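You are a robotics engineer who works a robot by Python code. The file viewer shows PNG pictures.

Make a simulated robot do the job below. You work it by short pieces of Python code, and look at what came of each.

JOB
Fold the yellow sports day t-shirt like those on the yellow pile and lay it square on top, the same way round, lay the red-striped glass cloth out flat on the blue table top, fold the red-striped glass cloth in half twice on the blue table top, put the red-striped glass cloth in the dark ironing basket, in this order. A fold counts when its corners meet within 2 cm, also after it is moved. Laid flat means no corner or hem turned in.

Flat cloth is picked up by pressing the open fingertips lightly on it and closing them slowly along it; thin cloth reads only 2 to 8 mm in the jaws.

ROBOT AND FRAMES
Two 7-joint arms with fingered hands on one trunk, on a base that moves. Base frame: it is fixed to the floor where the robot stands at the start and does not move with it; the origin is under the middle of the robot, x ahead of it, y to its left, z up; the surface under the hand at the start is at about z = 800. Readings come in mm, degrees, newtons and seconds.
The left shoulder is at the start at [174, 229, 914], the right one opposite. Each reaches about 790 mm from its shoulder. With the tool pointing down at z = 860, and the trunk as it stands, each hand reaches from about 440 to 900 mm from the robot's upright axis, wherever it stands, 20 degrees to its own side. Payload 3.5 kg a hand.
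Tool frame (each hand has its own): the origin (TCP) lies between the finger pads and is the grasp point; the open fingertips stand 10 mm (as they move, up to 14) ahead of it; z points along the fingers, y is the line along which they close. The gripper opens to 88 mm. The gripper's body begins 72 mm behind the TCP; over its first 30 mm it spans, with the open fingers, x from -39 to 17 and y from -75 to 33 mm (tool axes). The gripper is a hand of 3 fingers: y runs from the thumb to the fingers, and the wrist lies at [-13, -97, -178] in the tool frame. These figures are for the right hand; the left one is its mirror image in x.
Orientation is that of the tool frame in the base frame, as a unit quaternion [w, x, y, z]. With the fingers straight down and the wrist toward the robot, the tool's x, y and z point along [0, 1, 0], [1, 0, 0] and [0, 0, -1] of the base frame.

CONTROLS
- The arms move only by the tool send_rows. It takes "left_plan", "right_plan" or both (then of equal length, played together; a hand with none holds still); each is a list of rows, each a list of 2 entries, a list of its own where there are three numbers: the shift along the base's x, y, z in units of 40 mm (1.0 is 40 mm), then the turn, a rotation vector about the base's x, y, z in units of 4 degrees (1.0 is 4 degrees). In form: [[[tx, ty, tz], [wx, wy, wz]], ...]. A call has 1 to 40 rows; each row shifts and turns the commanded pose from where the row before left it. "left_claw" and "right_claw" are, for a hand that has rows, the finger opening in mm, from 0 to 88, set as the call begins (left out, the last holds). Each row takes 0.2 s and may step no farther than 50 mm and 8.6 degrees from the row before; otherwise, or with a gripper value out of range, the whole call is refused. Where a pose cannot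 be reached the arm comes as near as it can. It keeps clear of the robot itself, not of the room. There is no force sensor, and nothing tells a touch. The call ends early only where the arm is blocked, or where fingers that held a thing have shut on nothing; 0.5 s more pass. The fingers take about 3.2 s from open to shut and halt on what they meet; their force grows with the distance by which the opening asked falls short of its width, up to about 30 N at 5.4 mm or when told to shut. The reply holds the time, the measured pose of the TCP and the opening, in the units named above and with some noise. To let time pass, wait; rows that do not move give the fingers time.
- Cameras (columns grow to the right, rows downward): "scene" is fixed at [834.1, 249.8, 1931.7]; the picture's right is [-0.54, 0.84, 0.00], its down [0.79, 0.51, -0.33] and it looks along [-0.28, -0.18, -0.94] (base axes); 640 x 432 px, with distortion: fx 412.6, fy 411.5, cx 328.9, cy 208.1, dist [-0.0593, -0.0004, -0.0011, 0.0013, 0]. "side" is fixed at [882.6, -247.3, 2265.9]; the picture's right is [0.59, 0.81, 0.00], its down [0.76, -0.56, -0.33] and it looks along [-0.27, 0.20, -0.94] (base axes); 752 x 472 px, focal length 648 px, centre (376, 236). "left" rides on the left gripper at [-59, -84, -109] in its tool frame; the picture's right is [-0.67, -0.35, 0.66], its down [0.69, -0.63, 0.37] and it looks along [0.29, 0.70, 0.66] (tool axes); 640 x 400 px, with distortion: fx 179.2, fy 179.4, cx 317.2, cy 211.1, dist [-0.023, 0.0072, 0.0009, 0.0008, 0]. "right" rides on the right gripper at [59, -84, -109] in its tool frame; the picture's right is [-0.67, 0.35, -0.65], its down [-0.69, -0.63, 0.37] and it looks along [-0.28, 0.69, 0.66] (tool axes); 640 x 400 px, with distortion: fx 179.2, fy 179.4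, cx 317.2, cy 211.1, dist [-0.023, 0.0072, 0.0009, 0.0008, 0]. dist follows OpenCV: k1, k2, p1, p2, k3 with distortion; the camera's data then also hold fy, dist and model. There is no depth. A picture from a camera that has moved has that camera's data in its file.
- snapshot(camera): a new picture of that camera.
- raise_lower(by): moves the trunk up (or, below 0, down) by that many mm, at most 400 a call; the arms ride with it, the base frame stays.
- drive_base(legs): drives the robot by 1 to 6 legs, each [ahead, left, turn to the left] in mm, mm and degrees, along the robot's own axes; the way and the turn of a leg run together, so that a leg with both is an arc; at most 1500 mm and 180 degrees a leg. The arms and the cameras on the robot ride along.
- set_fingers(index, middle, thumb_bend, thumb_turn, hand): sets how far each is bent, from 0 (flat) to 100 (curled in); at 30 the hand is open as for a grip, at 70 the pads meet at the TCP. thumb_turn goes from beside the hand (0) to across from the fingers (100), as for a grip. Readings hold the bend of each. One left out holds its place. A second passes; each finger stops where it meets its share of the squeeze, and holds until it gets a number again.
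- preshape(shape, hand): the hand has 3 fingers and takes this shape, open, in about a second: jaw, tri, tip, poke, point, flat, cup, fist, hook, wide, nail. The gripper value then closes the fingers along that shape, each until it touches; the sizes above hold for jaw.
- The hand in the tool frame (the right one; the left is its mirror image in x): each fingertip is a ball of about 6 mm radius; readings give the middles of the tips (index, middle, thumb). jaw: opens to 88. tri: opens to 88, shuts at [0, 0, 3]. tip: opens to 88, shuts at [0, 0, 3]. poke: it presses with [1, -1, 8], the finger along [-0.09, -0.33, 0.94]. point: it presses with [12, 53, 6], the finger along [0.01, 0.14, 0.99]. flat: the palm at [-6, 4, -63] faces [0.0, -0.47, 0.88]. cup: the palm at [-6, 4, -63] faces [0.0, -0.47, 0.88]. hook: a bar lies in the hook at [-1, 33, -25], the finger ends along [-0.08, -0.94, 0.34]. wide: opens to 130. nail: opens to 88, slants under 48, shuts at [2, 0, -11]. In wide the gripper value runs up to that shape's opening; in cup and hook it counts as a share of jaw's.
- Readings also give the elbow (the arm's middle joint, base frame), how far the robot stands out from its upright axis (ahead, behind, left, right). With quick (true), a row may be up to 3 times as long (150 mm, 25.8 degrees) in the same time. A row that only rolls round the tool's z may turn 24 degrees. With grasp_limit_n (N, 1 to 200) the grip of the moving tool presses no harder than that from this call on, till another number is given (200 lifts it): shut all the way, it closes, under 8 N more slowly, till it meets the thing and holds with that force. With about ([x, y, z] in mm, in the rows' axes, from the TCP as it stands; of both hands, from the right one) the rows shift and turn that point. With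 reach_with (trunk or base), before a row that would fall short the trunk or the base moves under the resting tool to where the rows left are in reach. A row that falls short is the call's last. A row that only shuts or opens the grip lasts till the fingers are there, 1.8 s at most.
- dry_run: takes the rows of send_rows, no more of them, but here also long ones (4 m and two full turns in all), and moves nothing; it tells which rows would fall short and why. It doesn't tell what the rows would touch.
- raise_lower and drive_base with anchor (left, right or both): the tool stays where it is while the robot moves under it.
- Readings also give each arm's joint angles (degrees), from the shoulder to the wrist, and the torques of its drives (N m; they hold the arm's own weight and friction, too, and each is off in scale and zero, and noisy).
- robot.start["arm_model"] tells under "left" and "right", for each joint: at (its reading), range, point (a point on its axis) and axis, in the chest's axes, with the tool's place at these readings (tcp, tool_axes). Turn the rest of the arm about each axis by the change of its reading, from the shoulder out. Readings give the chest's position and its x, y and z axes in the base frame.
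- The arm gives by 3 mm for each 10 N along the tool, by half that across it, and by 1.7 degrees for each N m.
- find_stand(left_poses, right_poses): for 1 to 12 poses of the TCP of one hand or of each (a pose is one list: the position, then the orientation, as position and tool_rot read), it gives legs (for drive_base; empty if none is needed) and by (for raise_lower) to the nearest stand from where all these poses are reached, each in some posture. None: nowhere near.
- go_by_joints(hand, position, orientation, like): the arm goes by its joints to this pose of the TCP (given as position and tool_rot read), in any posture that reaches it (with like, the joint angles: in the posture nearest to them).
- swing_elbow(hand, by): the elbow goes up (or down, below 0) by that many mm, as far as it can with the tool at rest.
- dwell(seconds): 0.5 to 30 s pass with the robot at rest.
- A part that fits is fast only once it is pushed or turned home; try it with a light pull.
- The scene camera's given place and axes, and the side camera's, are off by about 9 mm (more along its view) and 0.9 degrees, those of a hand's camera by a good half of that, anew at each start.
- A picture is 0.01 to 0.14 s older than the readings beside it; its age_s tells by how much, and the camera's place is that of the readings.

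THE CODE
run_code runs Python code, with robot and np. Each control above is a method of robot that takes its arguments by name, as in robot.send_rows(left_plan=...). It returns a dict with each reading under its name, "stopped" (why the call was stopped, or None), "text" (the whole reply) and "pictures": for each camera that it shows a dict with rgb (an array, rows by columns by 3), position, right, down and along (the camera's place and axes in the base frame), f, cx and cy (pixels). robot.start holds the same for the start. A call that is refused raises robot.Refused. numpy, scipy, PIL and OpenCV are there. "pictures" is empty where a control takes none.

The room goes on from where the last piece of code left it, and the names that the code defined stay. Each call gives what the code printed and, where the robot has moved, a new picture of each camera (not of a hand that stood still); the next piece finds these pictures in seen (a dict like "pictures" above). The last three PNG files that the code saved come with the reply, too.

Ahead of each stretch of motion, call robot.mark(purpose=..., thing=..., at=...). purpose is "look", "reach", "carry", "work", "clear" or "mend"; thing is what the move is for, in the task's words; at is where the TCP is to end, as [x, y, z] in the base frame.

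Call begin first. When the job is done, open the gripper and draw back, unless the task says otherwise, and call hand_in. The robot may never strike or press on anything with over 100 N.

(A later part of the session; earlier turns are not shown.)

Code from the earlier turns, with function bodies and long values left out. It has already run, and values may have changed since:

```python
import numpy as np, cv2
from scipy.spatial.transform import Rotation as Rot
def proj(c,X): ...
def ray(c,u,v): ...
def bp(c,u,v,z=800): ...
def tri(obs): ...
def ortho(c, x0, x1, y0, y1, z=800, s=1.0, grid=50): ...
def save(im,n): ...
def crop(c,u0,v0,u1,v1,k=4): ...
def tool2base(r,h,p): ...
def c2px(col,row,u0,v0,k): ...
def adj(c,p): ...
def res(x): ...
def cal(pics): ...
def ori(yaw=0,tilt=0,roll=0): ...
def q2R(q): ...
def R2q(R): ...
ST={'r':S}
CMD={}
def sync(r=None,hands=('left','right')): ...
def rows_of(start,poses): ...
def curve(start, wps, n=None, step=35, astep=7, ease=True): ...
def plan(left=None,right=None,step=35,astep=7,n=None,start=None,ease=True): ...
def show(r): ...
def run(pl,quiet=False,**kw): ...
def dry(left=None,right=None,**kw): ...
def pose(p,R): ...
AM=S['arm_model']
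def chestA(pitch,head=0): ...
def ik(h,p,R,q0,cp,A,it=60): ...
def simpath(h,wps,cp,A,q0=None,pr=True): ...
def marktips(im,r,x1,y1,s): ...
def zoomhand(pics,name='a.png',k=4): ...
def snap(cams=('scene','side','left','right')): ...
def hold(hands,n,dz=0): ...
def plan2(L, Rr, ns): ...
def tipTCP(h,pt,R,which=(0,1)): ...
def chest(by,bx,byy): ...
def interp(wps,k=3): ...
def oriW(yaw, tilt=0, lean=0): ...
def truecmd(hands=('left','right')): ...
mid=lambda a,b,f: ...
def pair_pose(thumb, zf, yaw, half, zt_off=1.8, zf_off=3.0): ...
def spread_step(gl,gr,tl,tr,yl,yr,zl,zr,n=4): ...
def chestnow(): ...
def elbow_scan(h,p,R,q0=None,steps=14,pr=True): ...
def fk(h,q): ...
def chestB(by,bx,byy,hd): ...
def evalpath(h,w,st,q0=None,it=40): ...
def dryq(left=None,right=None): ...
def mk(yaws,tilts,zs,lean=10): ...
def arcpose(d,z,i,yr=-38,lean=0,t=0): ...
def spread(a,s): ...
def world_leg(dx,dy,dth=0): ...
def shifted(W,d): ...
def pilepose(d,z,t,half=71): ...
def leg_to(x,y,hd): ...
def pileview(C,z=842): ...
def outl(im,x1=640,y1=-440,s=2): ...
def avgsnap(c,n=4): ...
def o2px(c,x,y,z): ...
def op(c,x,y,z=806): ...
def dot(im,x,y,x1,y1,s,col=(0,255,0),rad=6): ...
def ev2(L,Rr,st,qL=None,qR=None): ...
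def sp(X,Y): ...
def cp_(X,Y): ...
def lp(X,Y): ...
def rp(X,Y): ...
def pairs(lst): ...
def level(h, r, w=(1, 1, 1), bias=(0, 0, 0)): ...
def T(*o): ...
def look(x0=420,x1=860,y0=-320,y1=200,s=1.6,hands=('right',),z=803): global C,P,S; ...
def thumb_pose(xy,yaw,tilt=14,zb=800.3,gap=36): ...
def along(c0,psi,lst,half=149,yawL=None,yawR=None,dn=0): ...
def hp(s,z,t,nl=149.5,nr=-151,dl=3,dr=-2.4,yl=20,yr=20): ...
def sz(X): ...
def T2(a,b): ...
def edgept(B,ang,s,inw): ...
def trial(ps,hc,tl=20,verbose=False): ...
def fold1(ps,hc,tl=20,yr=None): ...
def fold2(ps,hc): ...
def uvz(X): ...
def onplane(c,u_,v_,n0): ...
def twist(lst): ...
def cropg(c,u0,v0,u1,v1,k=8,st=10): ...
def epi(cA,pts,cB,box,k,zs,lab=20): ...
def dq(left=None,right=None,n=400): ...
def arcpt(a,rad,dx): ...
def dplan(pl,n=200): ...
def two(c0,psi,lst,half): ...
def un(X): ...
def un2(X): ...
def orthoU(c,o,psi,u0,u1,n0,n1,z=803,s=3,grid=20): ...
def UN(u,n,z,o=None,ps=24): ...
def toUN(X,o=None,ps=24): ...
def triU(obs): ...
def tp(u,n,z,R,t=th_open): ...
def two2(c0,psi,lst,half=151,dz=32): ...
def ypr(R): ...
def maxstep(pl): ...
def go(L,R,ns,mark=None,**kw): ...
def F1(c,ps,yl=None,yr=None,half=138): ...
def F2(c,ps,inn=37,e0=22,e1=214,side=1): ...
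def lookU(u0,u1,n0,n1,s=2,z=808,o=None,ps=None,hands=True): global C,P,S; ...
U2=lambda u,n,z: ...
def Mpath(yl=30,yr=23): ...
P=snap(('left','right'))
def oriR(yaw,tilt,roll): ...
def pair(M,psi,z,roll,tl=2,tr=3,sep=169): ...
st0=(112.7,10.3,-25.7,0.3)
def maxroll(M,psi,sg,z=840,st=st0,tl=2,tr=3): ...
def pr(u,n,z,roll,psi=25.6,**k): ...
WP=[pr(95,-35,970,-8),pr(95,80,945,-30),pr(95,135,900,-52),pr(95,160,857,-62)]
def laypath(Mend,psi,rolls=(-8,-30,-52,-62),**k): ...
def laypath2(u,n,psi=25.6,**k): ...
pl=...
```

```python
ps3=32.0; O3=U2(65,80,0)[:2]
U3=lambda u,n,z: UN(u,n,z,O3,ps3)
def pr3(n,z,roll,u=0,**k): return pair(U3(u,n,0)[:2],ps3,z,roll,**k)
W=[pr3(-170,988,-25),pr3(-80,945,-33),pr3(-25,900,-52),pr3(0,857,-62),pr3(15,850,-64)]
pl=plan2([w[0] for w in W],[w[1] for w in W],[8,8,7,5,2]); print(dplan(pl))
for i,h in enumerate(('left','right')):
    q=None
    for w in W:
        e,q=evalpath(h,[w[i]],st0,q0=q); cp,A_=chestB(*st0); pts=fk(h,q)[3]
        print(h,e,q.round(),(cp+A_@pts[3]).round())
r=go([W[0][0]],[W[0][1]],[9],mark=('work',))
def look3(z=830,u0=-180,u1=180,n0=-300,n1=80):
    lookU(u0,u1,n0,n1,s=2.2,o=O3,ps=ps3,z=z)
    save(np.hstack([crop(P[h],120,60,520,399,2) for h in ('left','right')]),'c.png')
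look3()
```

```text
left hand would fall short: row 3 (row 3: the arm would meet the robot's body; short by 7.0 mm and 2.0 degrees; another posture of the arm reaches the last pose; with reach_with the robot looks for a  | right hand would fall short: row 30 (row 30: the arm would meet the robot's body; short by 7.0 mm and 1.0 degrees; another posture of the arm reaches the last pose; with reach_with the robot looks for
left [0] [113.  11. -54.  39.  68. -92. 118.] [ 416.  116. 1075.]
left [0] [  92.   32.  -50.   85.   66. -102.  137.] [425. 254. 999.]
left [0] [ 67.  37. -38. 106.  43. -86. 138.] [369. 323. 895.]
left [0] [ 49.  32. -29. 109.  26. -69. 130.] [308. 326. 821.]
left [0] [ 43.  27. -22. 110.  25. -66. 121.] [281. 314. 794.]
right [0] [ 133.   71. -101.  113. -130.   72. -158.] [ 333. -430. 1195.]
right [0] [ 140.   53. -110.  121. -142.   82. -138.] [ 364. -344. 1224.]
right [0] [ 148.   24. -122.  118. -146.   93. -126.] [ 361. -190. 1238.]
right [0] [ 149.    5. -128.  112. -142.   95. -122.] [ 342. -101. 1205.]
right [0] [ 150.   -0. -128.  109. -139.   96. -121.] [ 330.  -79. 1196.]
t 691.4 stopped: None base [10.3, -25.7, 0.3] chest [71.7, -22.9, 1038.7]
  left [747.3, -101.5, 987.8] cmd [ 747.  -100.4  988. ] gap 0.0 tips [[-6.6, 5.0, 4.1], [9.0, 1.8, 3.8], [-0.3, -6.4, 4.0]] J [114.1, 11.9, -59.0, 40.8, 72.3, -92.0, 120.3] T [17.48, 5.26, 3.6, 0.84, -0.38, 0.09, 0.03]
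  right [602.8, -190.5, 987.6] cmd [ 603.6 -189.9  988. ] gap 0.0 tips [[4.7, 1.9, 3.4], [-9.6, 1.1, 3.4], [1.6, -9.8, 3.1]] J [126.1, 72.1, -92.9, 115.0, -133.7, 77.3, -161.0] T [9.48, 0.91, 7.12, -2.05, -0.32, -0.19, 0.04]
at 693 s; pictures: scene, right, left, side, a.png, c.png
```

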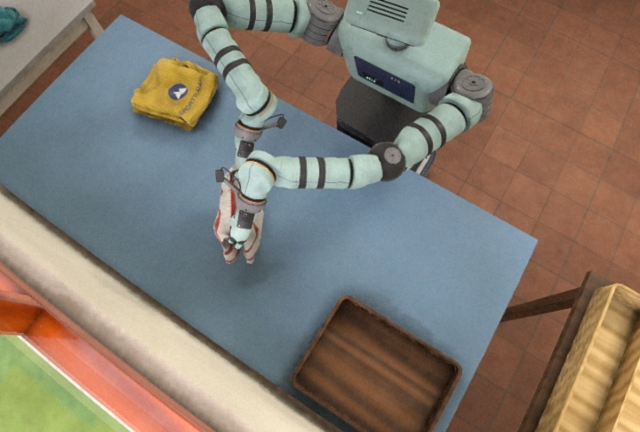

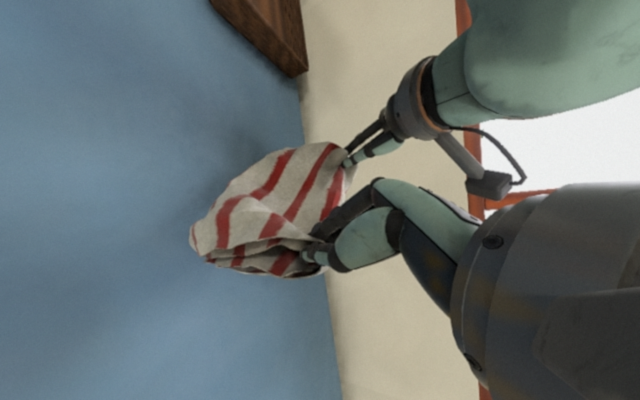

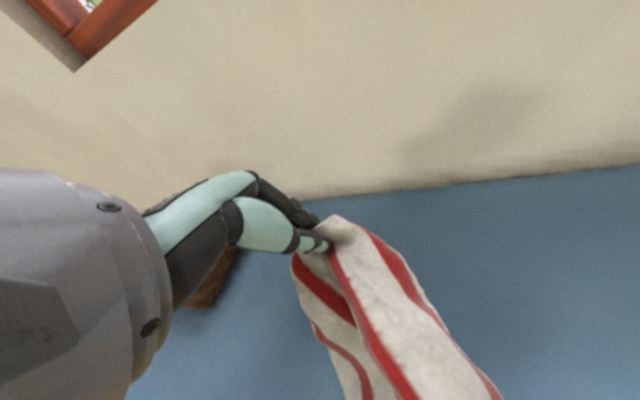

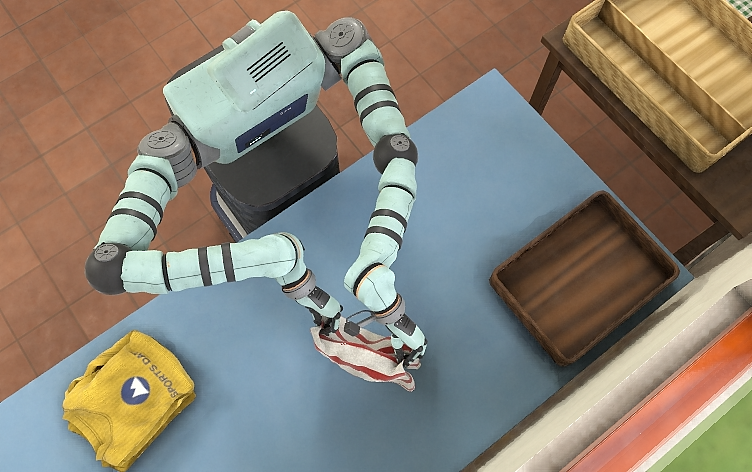

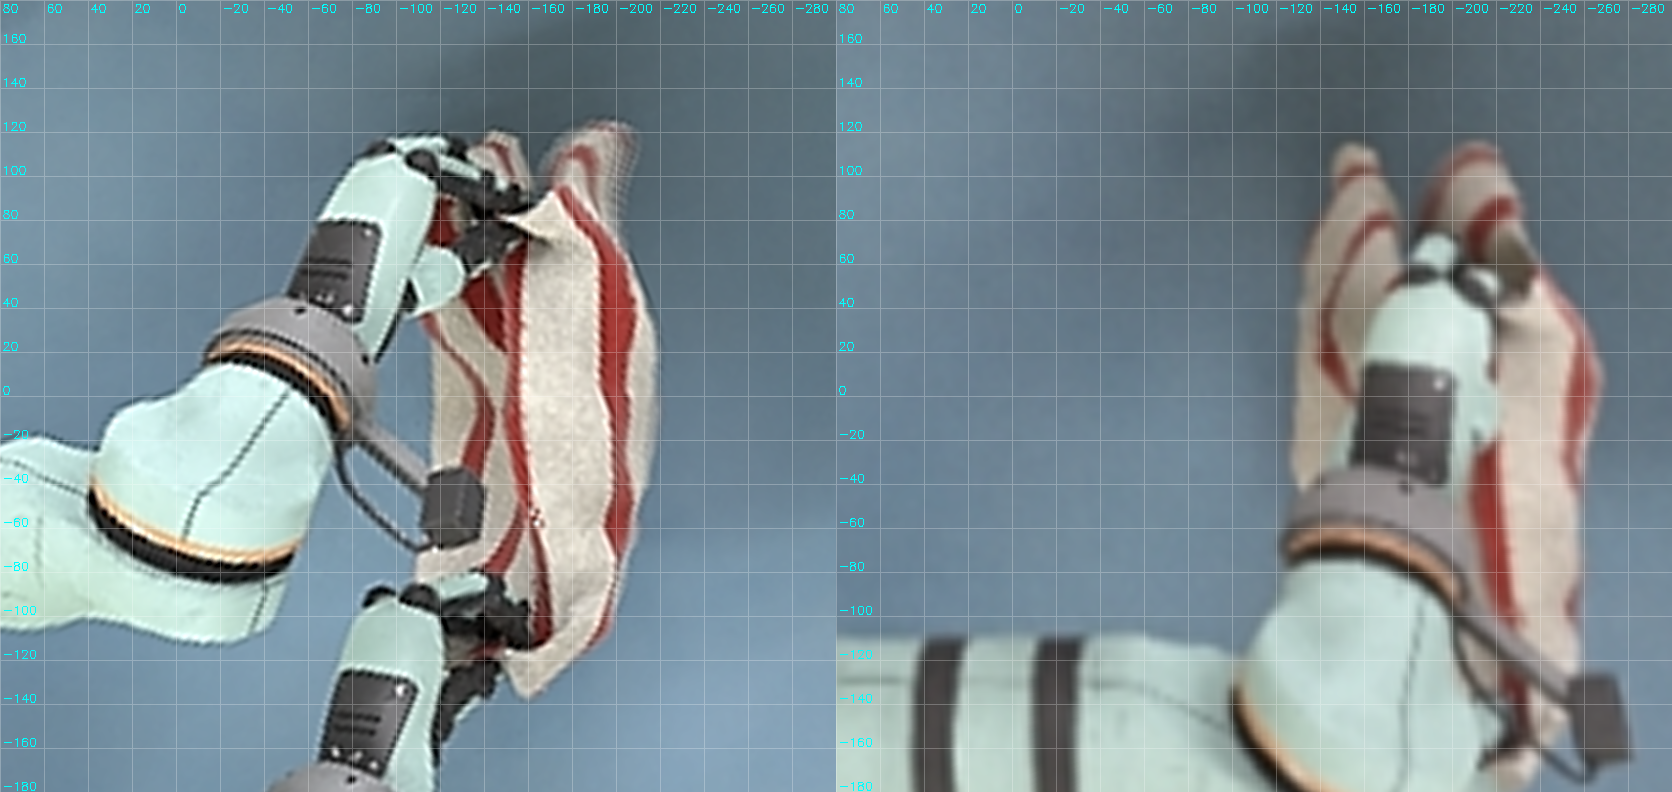

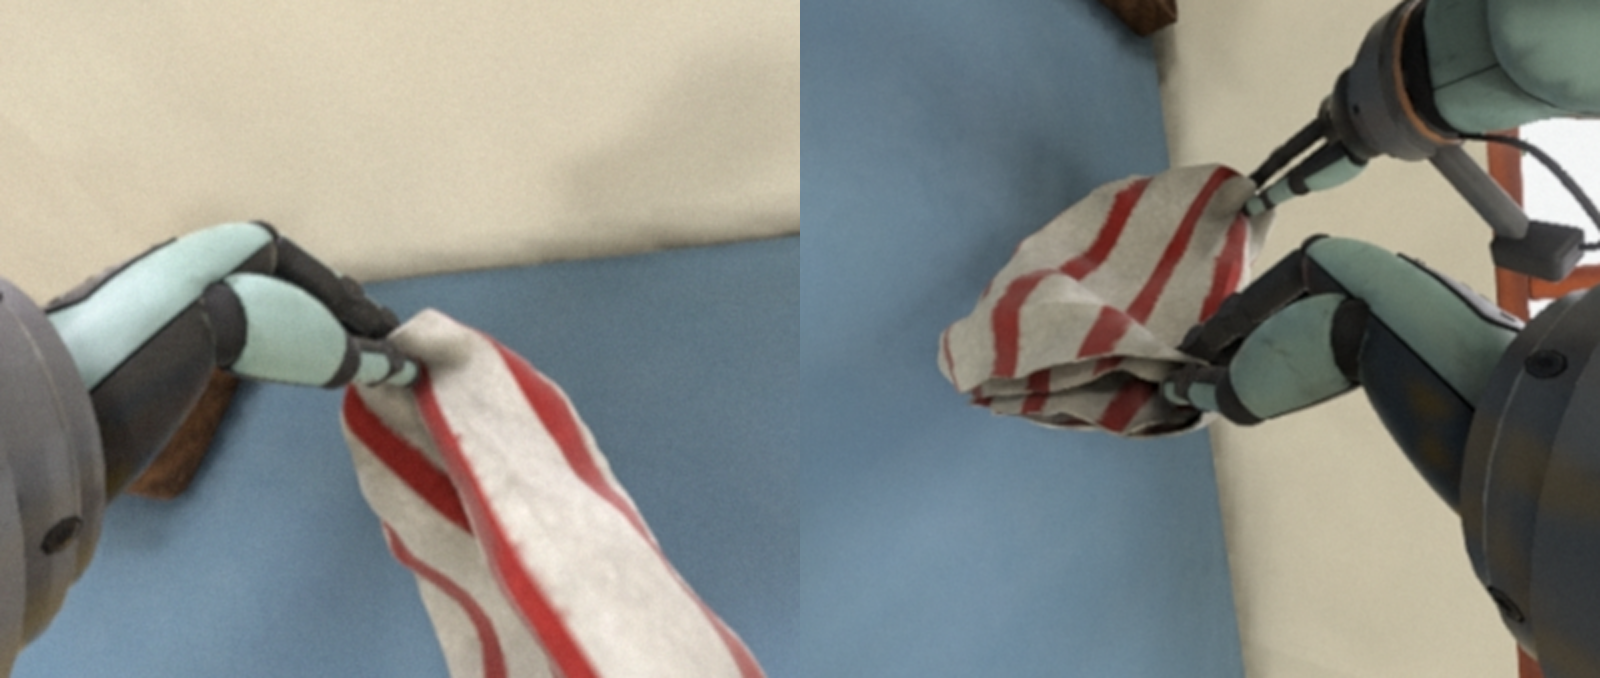

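```python
print(ST['r']['left_elbow'],ST['r']['right_elbow'])
def nullsweep(h,w,q0,st=st0,steps=40):
    cp,A_=chestB(*st); q,a,b=ik(h,w[0],w[1],q0,cp,A_,it=60); res=[]
    pt=A_.T@(w[0]-cp); Rt=A_.T@w[1].as_matrix(); rg=np.array(AM[h]['range'])
    for sg in (-1,1):
        qq=q.copy(); prev=None; out=[]
        for k in range(steps):
            for _ in range(4):
                pp,RR,ax,pts=fk(h,qq); e=np.r_[pt-pp,200*Rot.from_matrix(Rt@RR.T).as_rotvec()]
                J=np.vstack([np.cross(ax,pp-pts).T,200*ax.T]); qq=qq+np.degrees(np.linalg.pinv(J)@e)
            if (qq<rg[:,0]).any() or (qq>rg[:,1]).any(): break
            out.append((qq.round(),(cp+A_@fk(h,qq)[3][3]).round()))
            v=np.linalg.svd(J)[2][-1]
            if prev is None: v=v*np.sign(v[1])*sg
            elif v@prev<0: v=-v
            prev=v; qq=qq+v*6
        res=(out[::-1] if sg<0 else res+out[1:])
    return res
q=np.array(ST['r']['left_joint angles'])
for w in W[1:4]:
    e,q=evalpath('left',[w[0]],st0,q0=q)
    print('---',q.round())
    for a,b in nullsweep('left',w[0],q)[::5]: print(a,b)
```

```text
[416.0, 122.0, 1084.0] [333.0, -437.0, 1179.0]
--- [ 95.  34. -55.  85.  68. -98. 139.]
[  79.  -22.   21.   84.   -0. -103.   79.] [338.  41. 900.]
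[  76.  -11.    6.   84.   16. -111.   94.] [361.  89. 888.]
[  77.    2.   -9.   84.   33. -115.  109.] [385. 142. 894.]
[  80.   15.  -24.   84.   49. -114.  123.] [407. 196. 922.]
[  88.   28.  -42.   85.   62. -106.  134.] [422. 241. 974.]
[ 99.  37. -62.  85.  71. -94. 141.] [ 426.  265. 1039.]
[113.  41. -83.  85.  77. -80. 146.] [ 421.  265. 1104.]
[ 127.   40. -104.   85.   82.  -65.  149.] [ 407.  245. 1163.]
[ 139.   34. -124.   85.   87.  -49.  151.] [ 386.  206. 1211.]
[ 149.   24. -143.   84.   94.  -31.  151.] [ 359.  151. 1241.]
--- [ 69.  40. -42. 106.  44. -84. 141.]
[ 57. -22.  17. 105.  12. -89.  73.] [283.  68. 819.]
[ 54.  -7.   2. 105.  22. -93.  91.] [303. 139. 800.]
[ 55.  10. -11. 105.  31. -93. 109.] [328. 216. 809.]
[ 60.  27. -26. 105.  39. -90. 127.] [353. 286. 850.]
[ 70.  41. -43. 106.  44. -84. 142.] [375. 334. 914.]
[ 83.  51. -62. 106.  46. -76. 156.] [388. 355. 987.]
[ 99.  55. -83. 107.  45. -68. 169.] [ 395.  351. 1055.]
--- [ 51.  34. -31. 109.  26. -69. 133.]
[ 44. -20.  15. 108.  20. -74.  68.] [242.  92. 780.]
[ 41.  -3.   0. 108.  23. -74.  87.] [255. 171. 762.]
[ 43.  14. -13. 108.  25. -72. 108.] [278. 252. 774.]
[ 49.  30. -27. 109.  26. -70. 128.] [305. 320. 815.]
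[ 58.  44. -43. 109.  26. -67. 147.] [333. 364. 875.]
[ 71.  53. -61. 110.  25. -65. 164.] [357. 383. 941.]
at 693 s; pictures: none, as the robot has not moved
```

```python
Wa=[pr3(-158,972,-27),pr3(-118,960,-30),pr3(-78,944,-34)]
r=go([w[0] for w in Wa],[w[1] for w in Wa],[3,4,4])
print(r['left_elbow'],r['right_elbow'])
look3(z=815)
```

```text
t 695.9 stopped: None base [10.3, -25.7, 0.3] chest [71.7, -21.8, 1038.4]
  left [699.1, -22.1, 944.1] cmd [698.2 -22.4 944. ] gap 0.0 tips [[-6.6, 5.0, 4.1], [9.0, 1.8, 3.8], [-0.3, -6.4, 4.0]] J [97.3, 36.2, -59.7, 87.1, 68.9, -96.6, 142.7] T [16.34, 3.58, 5.81, 0.43, -0.43, -0.12, 0.03]
  right [553.7, -111.4, 943.7] cmd [ 554.9 -111.9  944. ] gap 0.0 tips [[4.7, 1.9, 3.4], [-9.6, 1.1, 3.4], [1.6, -9.8, 3.1]] J [132.7, 54.4, -101.8, 123.1, -148.4, 90.9, -143.3] T [9.52, 2.34, 6.1, -2.03, -0.36, 0.0, -0.01]
[426.0, 269.0, 1031.0] [373.0, -354.0, 1202.0]
at 697 s; pictures: scene, right, left, side, a.png, c.png
```

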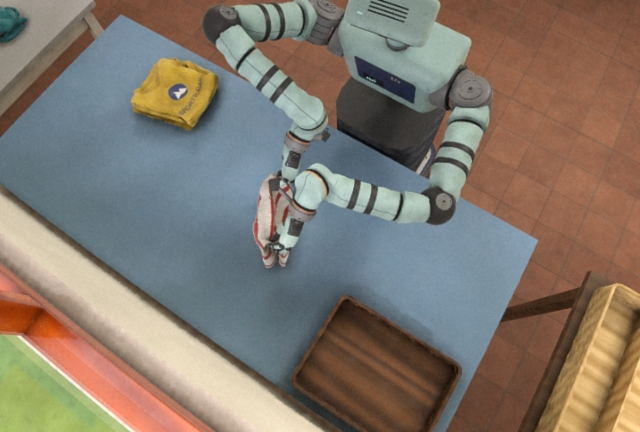

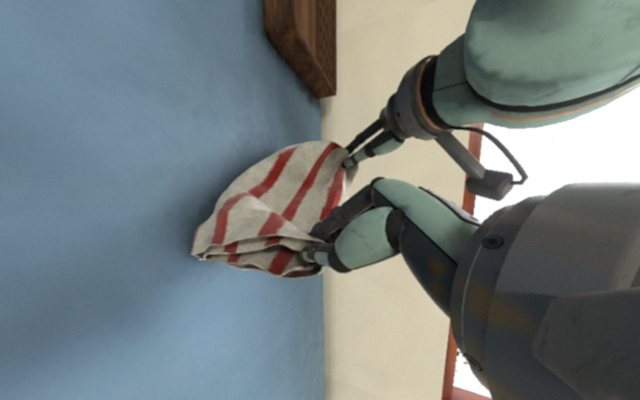

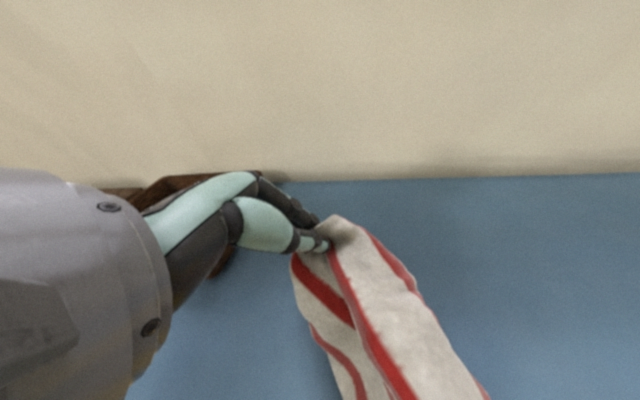

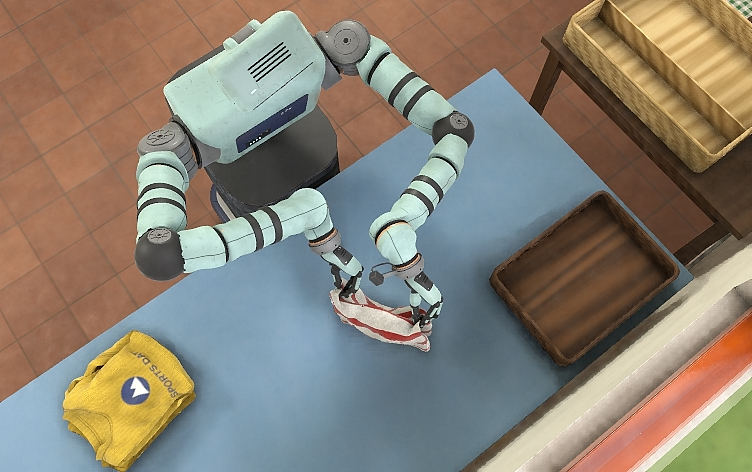

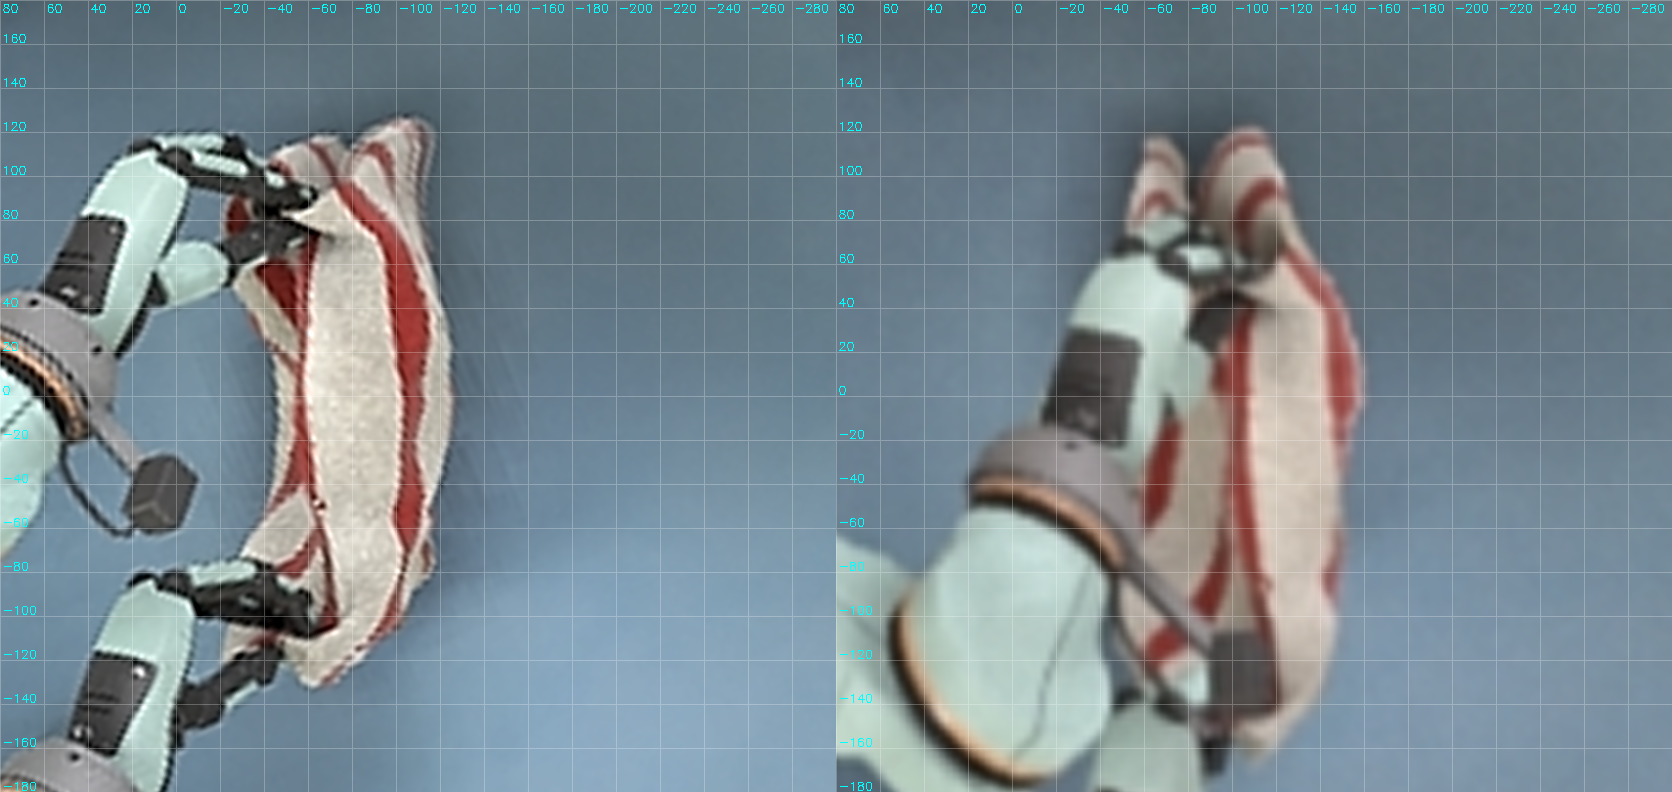

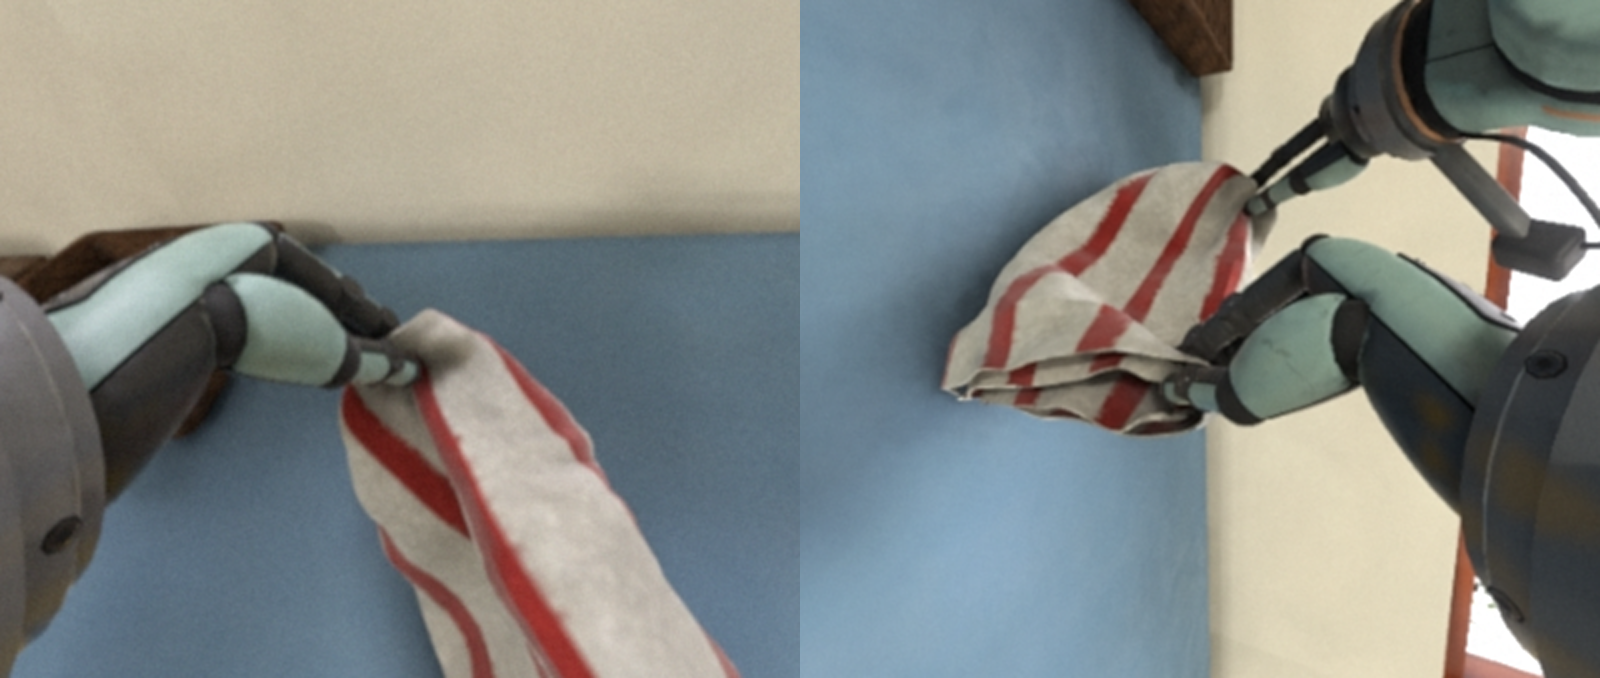

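```python
S=avgsnap('side',4); C=avgsnap('scene',4); A=avgsnap('right',4)
save(crop(A,180,190,340,300,8),'c.png')
save(np.hstack([crop(S,320,265,450,375,7),crop(C,235,165,315,275,7)]),'b.png')
```

```text
at 697 s; pictures: c.png, b.png
```

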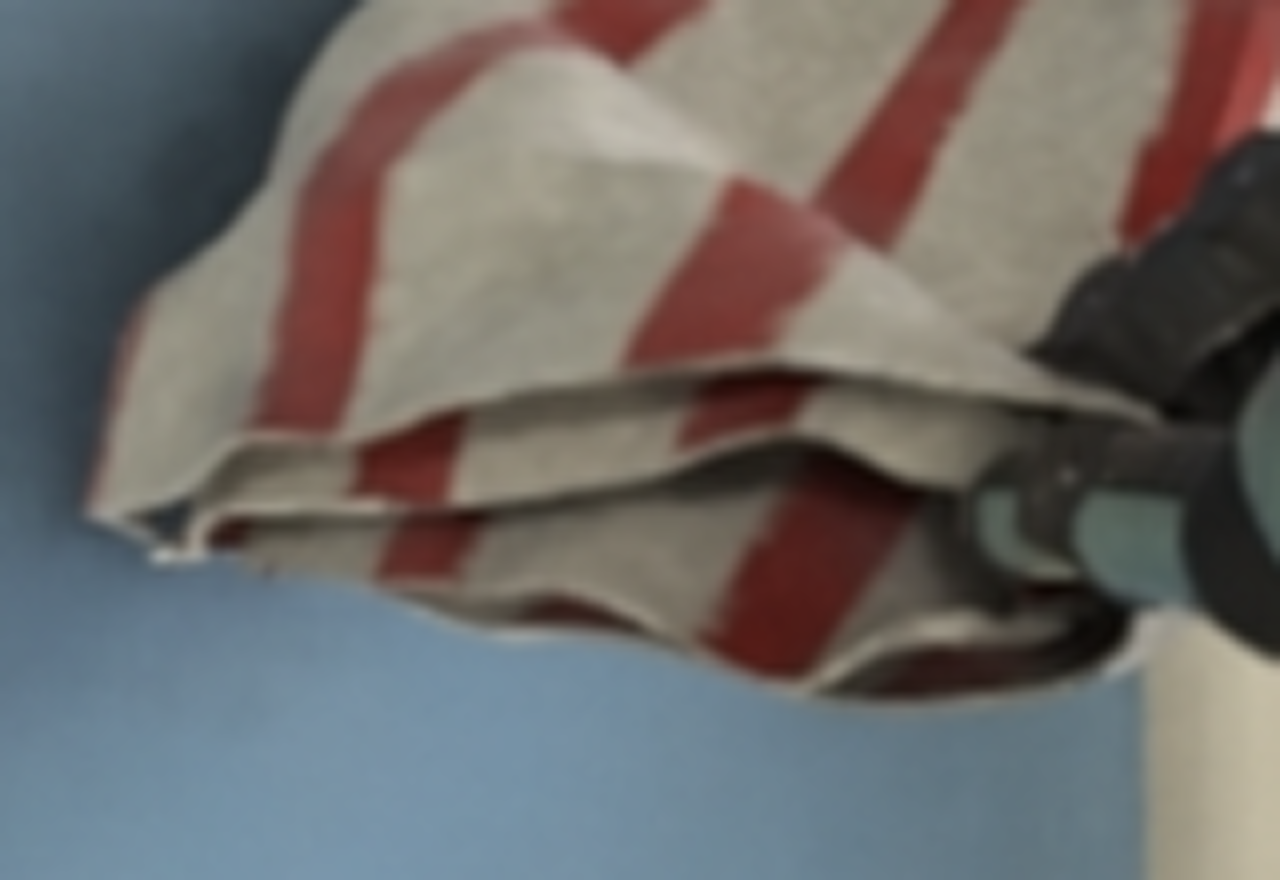

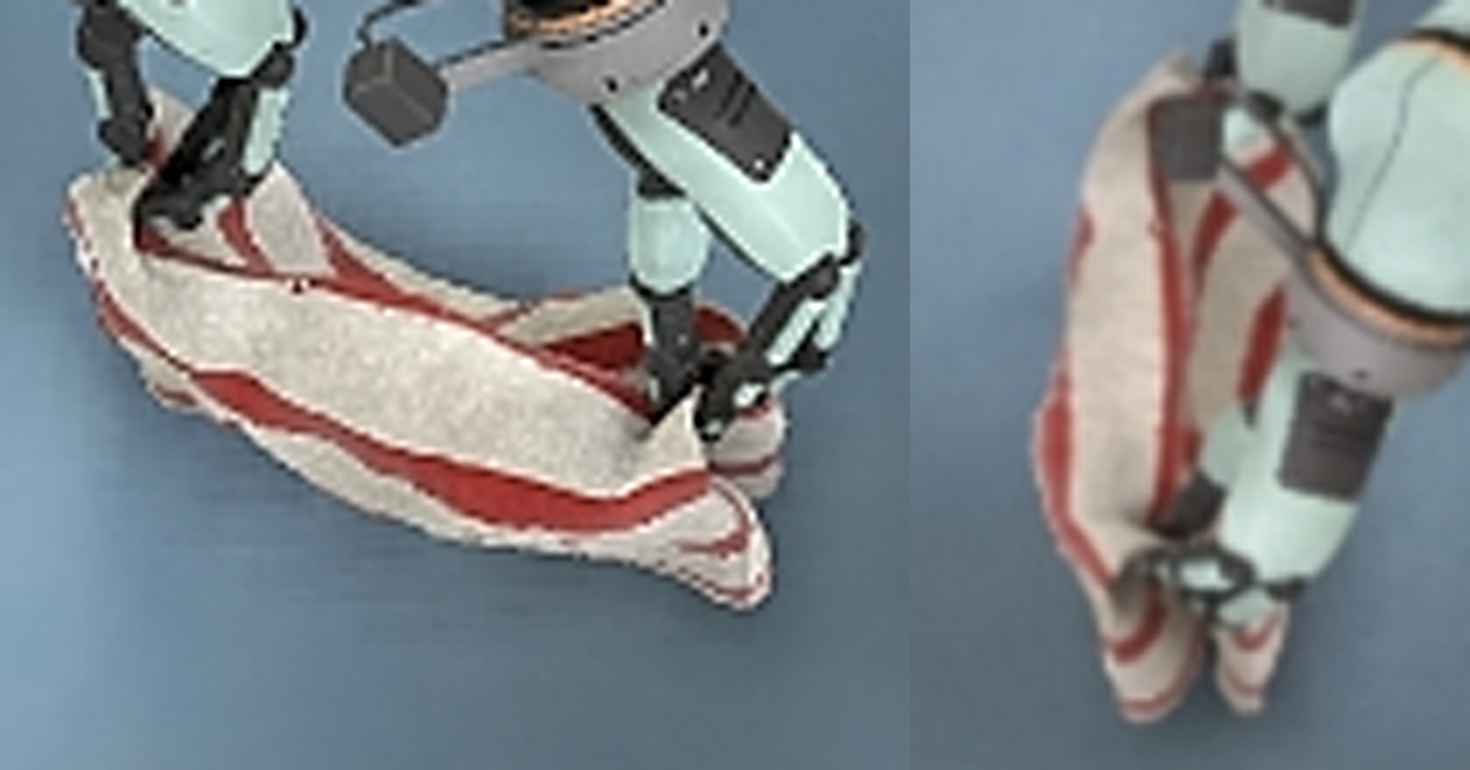

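```python
T3=lambda X: toUN(X,O3,ps3)
for nm,a,b in (('noseR',(426.4,351.4),(267.1,267.9)),('noseL',(428.6,335.7),(283.3,266.7))):
    X,e=tri([(S,*a),(C,*b)]); print(nm,T3(X),e)
for nm,px in (('Lout bend',(95,515)),('Lout tip',(150,555)),('Lin',(160,560)),('Rtip',(265,572))):
    print(nm,[T3(bp(A,180+px[0]/8,190+px[1]/8,z)) for z in (803,812,825)])
print(T3(A['position']))
```

```text
noseR [ 122.9 -109.   813.2] [0.05523937376842087, 0.055239373768502145]
noseL [114.4 -68.2 786.5] [0.9674647341942572, 0.9674647341943581]
Lout bend [array([-106.9,  -89.4,  803. ]), array([-109.9,  -83.6,  812. ]), array([-114.1,  -75.2,  825. ])]
Lout tip [array([-105.7, -100.4,  803. ]), array([-108.7,  -94.1,  812. ]), array([-113. ,  -84.9,  825. ])]
Lin [array([-105.3, -102.2,  803. ]), array([-108.3,  -95.8,  812. ]), array([-112.7,  -86.6,  825. ])]
Rtip [array([ -96.3, -118. ,  803. ]), array([ -99.7, -110.9,  812. ]), array([-104.7, -100.6,  825. ])]
[-171.8   38.3 1000.8]
at 697 s; pictures: none, as the robot has not moved
```

```python
st1=(112.7,-14,45,0.3)
W=[pr3(-78,944,-34),pr3(-30,927,-38),pr3(15,893,-52),pr3(48,857,-62)]
for i,h in enumerate(('left','right')):
    q=None
    for w in W:
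        e,q=evalpath(h,[w[i]],st1,q0=q); cp,A_=chestB(*st1); pts=fk(h,q)[3]
        print(h,e,q.round(),(cp+A_@pts[3]).round())
robot.mark(purpose='work',thing='red-striped glass cloth',at=[float(round(x)) for x in W[-1][0][0]])
old={h:CMD[h] for h in CMD}
r=robot.drive_base(legs=[[-24,71,0]],anchor='both'); ST['r']=r; print(r['text'])
sync(r); truecmd()
print({h:(CMD[h][0]-old[h][0]).round(1) for h in CMD})
```

```text
left [0] [101.  21. -57.  67.  63. -92. 135.] [ 406.  256. 1025.]
left [0] [ 90.  28. -51.  85.  58. -97. 140.] [399. 312. 979.]
left [0] [ 68.  31. -39. 101.  39. -87. 139.] [353. 360. 886.]
left [0] [ 51.  27. -30. 107.  23. -72. 131.] [291. 370. 815.]
right [0] [ 135.   65. -110.  123. -146.   78. -146.] [ 321. -336. 1203.]
right [0] [ 140.   53. -116.  125. -149.   84. -135.] [ 338. -277. 1224.]
right [0] [ 147.   29. -125.  124. -151.   92. -124.] [ 343. -147. 1238.]
right [0] [ 149.    8. -130.  117. -146.   96. -118.] [ 324.  -47. 1212.]
time: 698.9
left_position: [699.5, -25.0, 944.0]
left_tool_rot: [0.264, 0.461, 0.838, -0.124]
left_finger_gap: 0.0
left_shape: jaw
left_bend: [67.0, 71.0, 70.0, 100.0]
left_fingertips: [[-6.6, 5.0, 4.1], [9.0, 1.8, 3.8], [-0.3, -6.4, 4.0]]
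left_joint angles: [102.7, 21.9, -60.6, 67.6, 64.9, -91.8, 138.2]
left_joint torques: [16.72, 4.52, 5.26, 1.02, -0.4, -0.11, 0.07]
left_elbow: [407.0, 258.0, 1037.0]
right_position: [554.7, -113.2, 943.2]
right_tool_rot: [0.263, 0.478, 0.829, -0.122]
right_finger_gap: 0.0
right_shape: jaw
right_bend: [70.0, 71.0, 68.0, 100.0]
right_fingertips: [[4.7, 1.9, 3.4], [-9.6, 1.1, 3.4], [1.6, -9.8, 3.1]]
right_joint angles: [129.9, 67.2, -104.1, 124.3, -148.8, 82.3, -149.0]
right_joint torques: [9.64, 1.45, 6.63, -1.52, -0.36, 0.01, 0.0]
right_elbow: [321.0, -346.0, 1189.0]
trunk travel left (down, up): [-125.0, 330.0]
robot x, y, heading: [-11.9, 47.5, 0.3]
stands out: [740.0, 260.0, 300.0, 470.0]
chest position: [47.9, 46.7, 1038.4]
chest axes: [[0.9581, 0.0034, -0.2863], [-0.0032, 1.0, 0.0014], [0.2863, -0.0004, 0.9581]]
left true cmd [698.9 -24.1 944. ] mine [699.5 -25.  944. ]
right true cmd [ 554.1 -112.2  943.9] mine [ 554.7 -113.2  943.2]
{'left': array([ 0.7, -1.7,  0. ]), 'right': array([-0.8, -0.3, -0.1])}
at 699 s; pictures: scene, side
```

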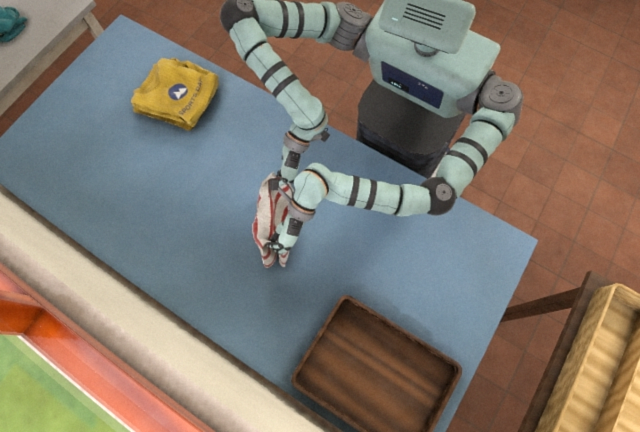

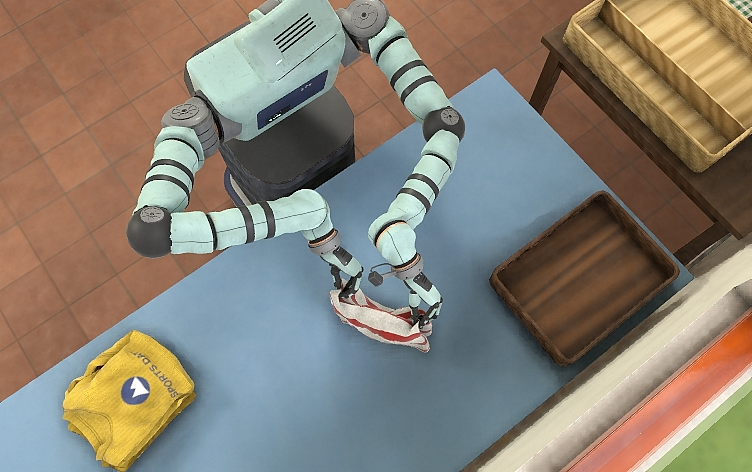

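```python
Wa=[pr3(-32,931,-38),pr3(6,908,-47)]
r=go([w[0] for w in Wa],[w[1] for w in Wa],[5,5])
print(r['left_elbow'],r['right_elbow'])
look3(z=812,n0=-220,n1=120)
```

```text
t 702.6 stopped: None base [-11.8, 47.4, 0.3] chest [47.8, 48.3, 1037.7]
  left [653.8, 49.3, 907.8] cmd [653.7  48.9 908. ] gap 0.0 tips [[-6.6, 5.0, 4.1], [9.0, 1.8, 3.8], [-0.3, -6.4, 4.0]] J [85.6, 40.0, -58.0, 99.8, 52.0, -87.3, 152.1] T [15.38, 3.31, 6.11, 1.02, -0.4, 0.05, 0.0]
  right [510.3, -40.5, 907.4] cmd [510.4 -40.7 908. ] gap 0.0 tips [[4.7, 1.9, 3.4], [-9.6, 1.1, 3.4], [1.6, -9.8, 3.1]] J [139.7, 40.7, -115.7, 126.4, -156.6, 98.5, -134.1] T [9.48, 2.98, 4.64, -1.6, -0.31, 0.15, 0.02]
[386.0, 376.0, 978.0] [356.0, -211.0, 1221.0]
at 703 s; pictures: scene, right, left, side, a.png, c.png
```

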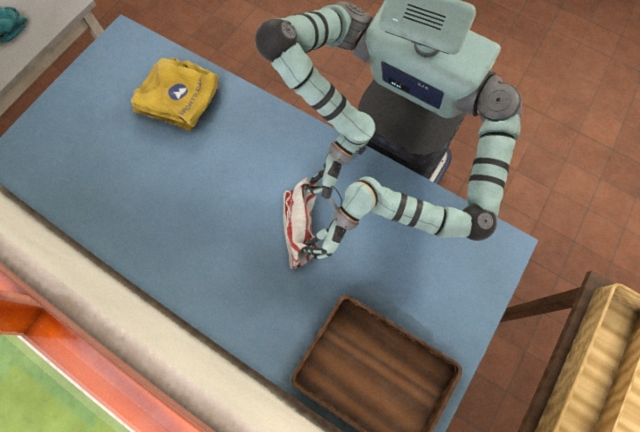

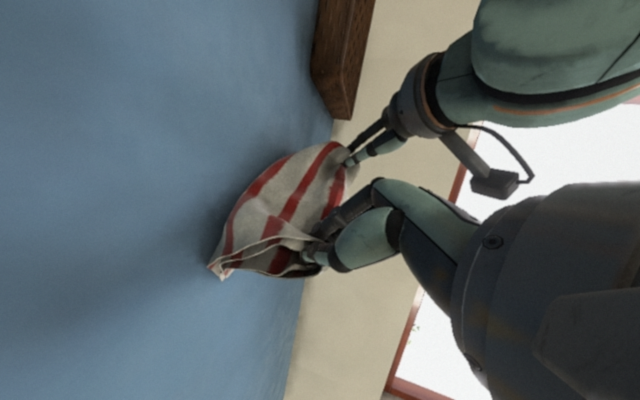

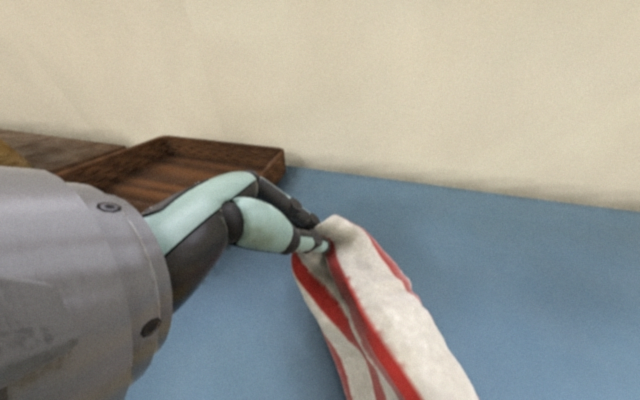

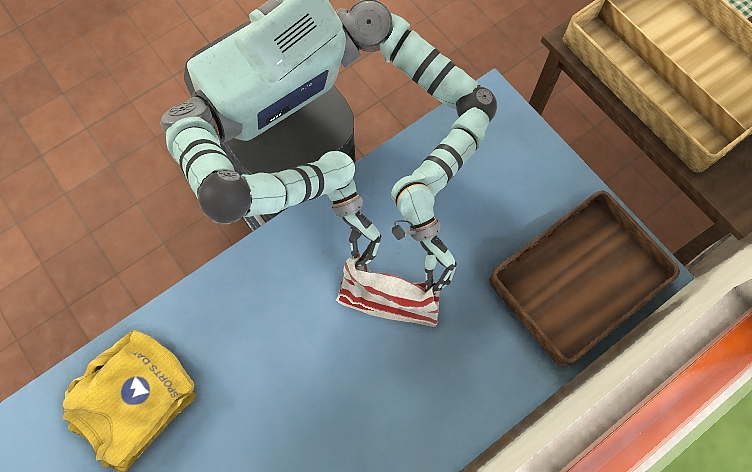

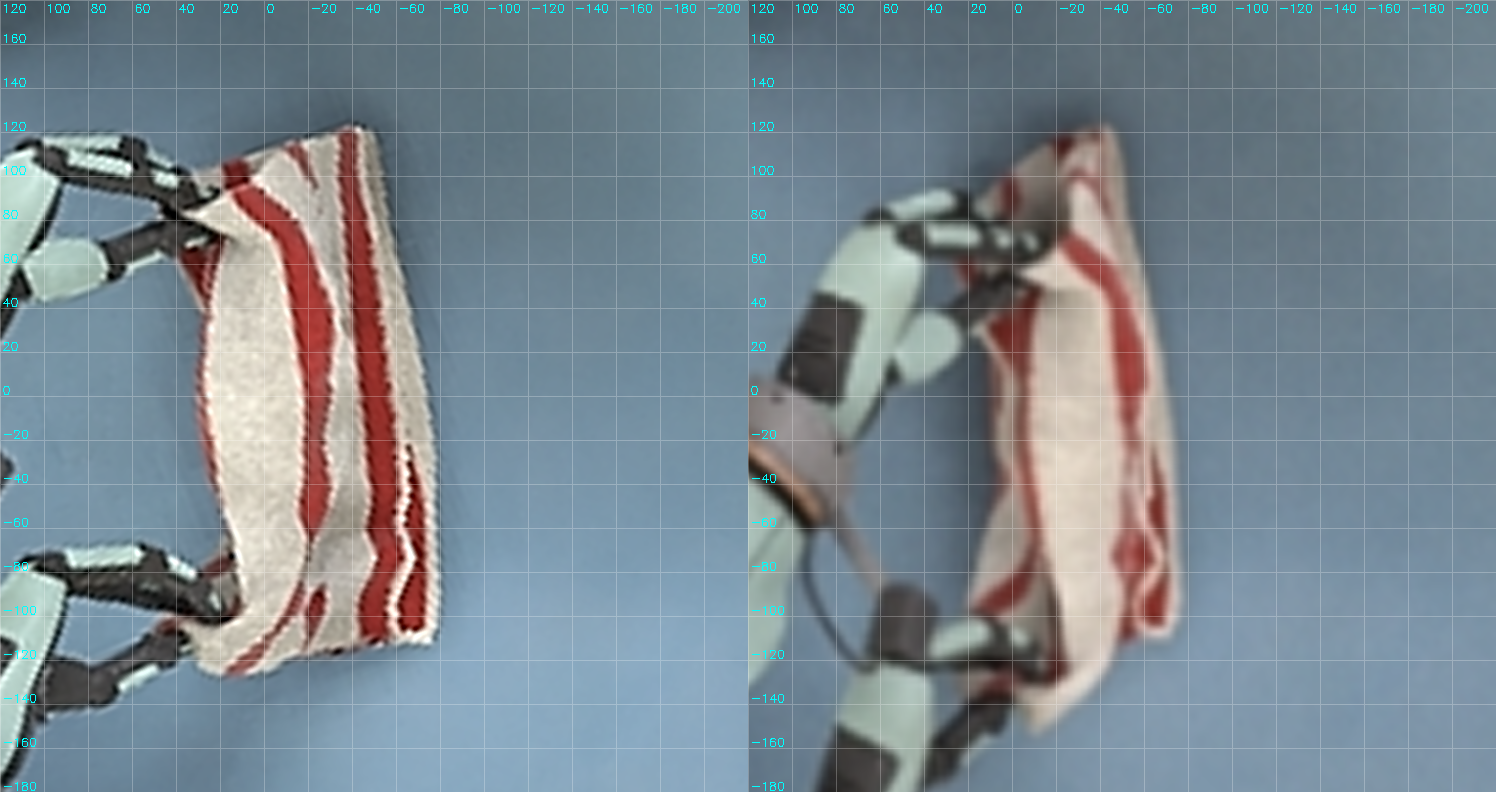

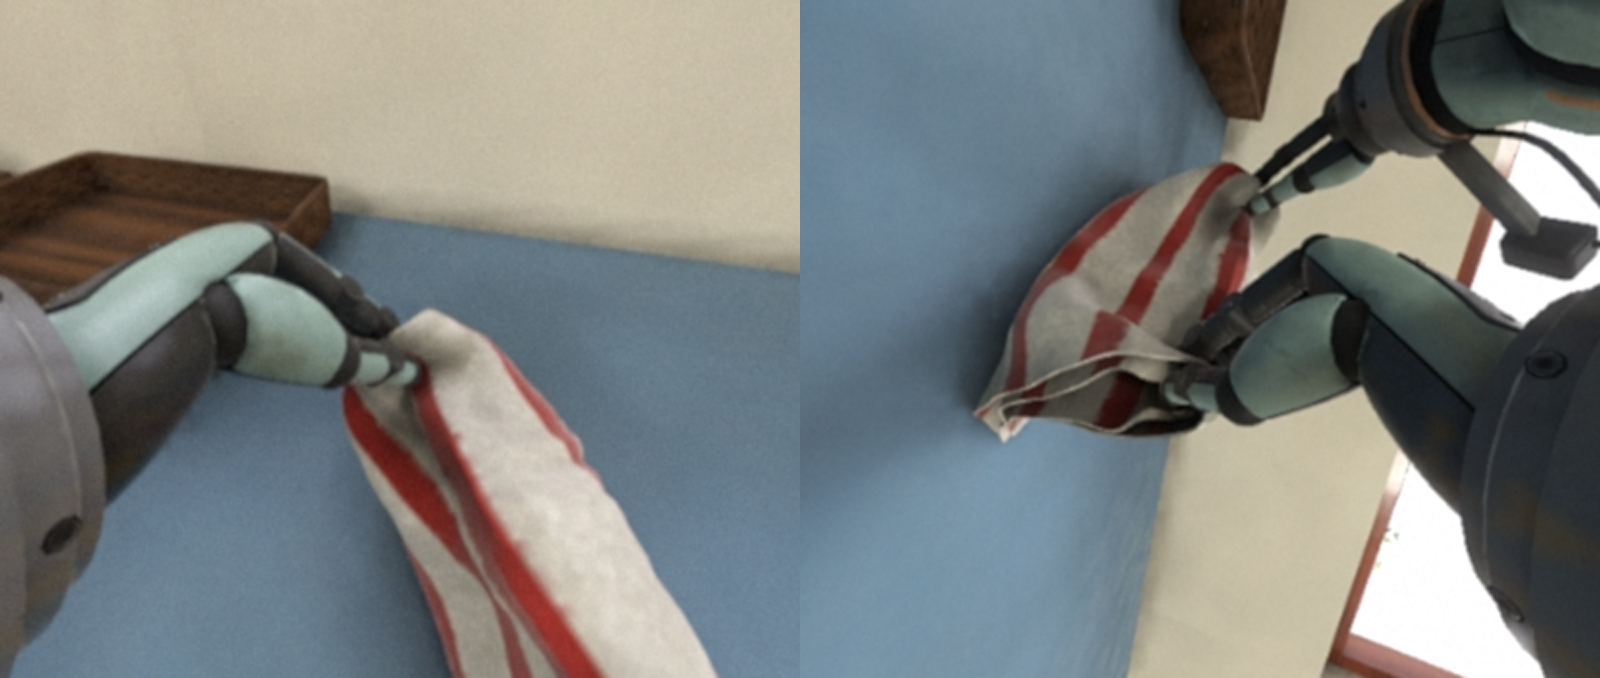

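```python
S=avgsnap('side',5); C=avgsnap('scene',5); A=avgsnap('right',5)
save(crop(A,195,220,295,300,11),'c.png')
save(np.hstack([orthoU(S,O3,ps3,-135,140,-100,-10,z=812,s=3.6,grid=10),orthoU(C,O3,ps3,-135,140,-100,-10,z=812,s=3.6,grid=10)]),'b.png')
```

```text
at 703 s; pictures: c.png, b.png
```

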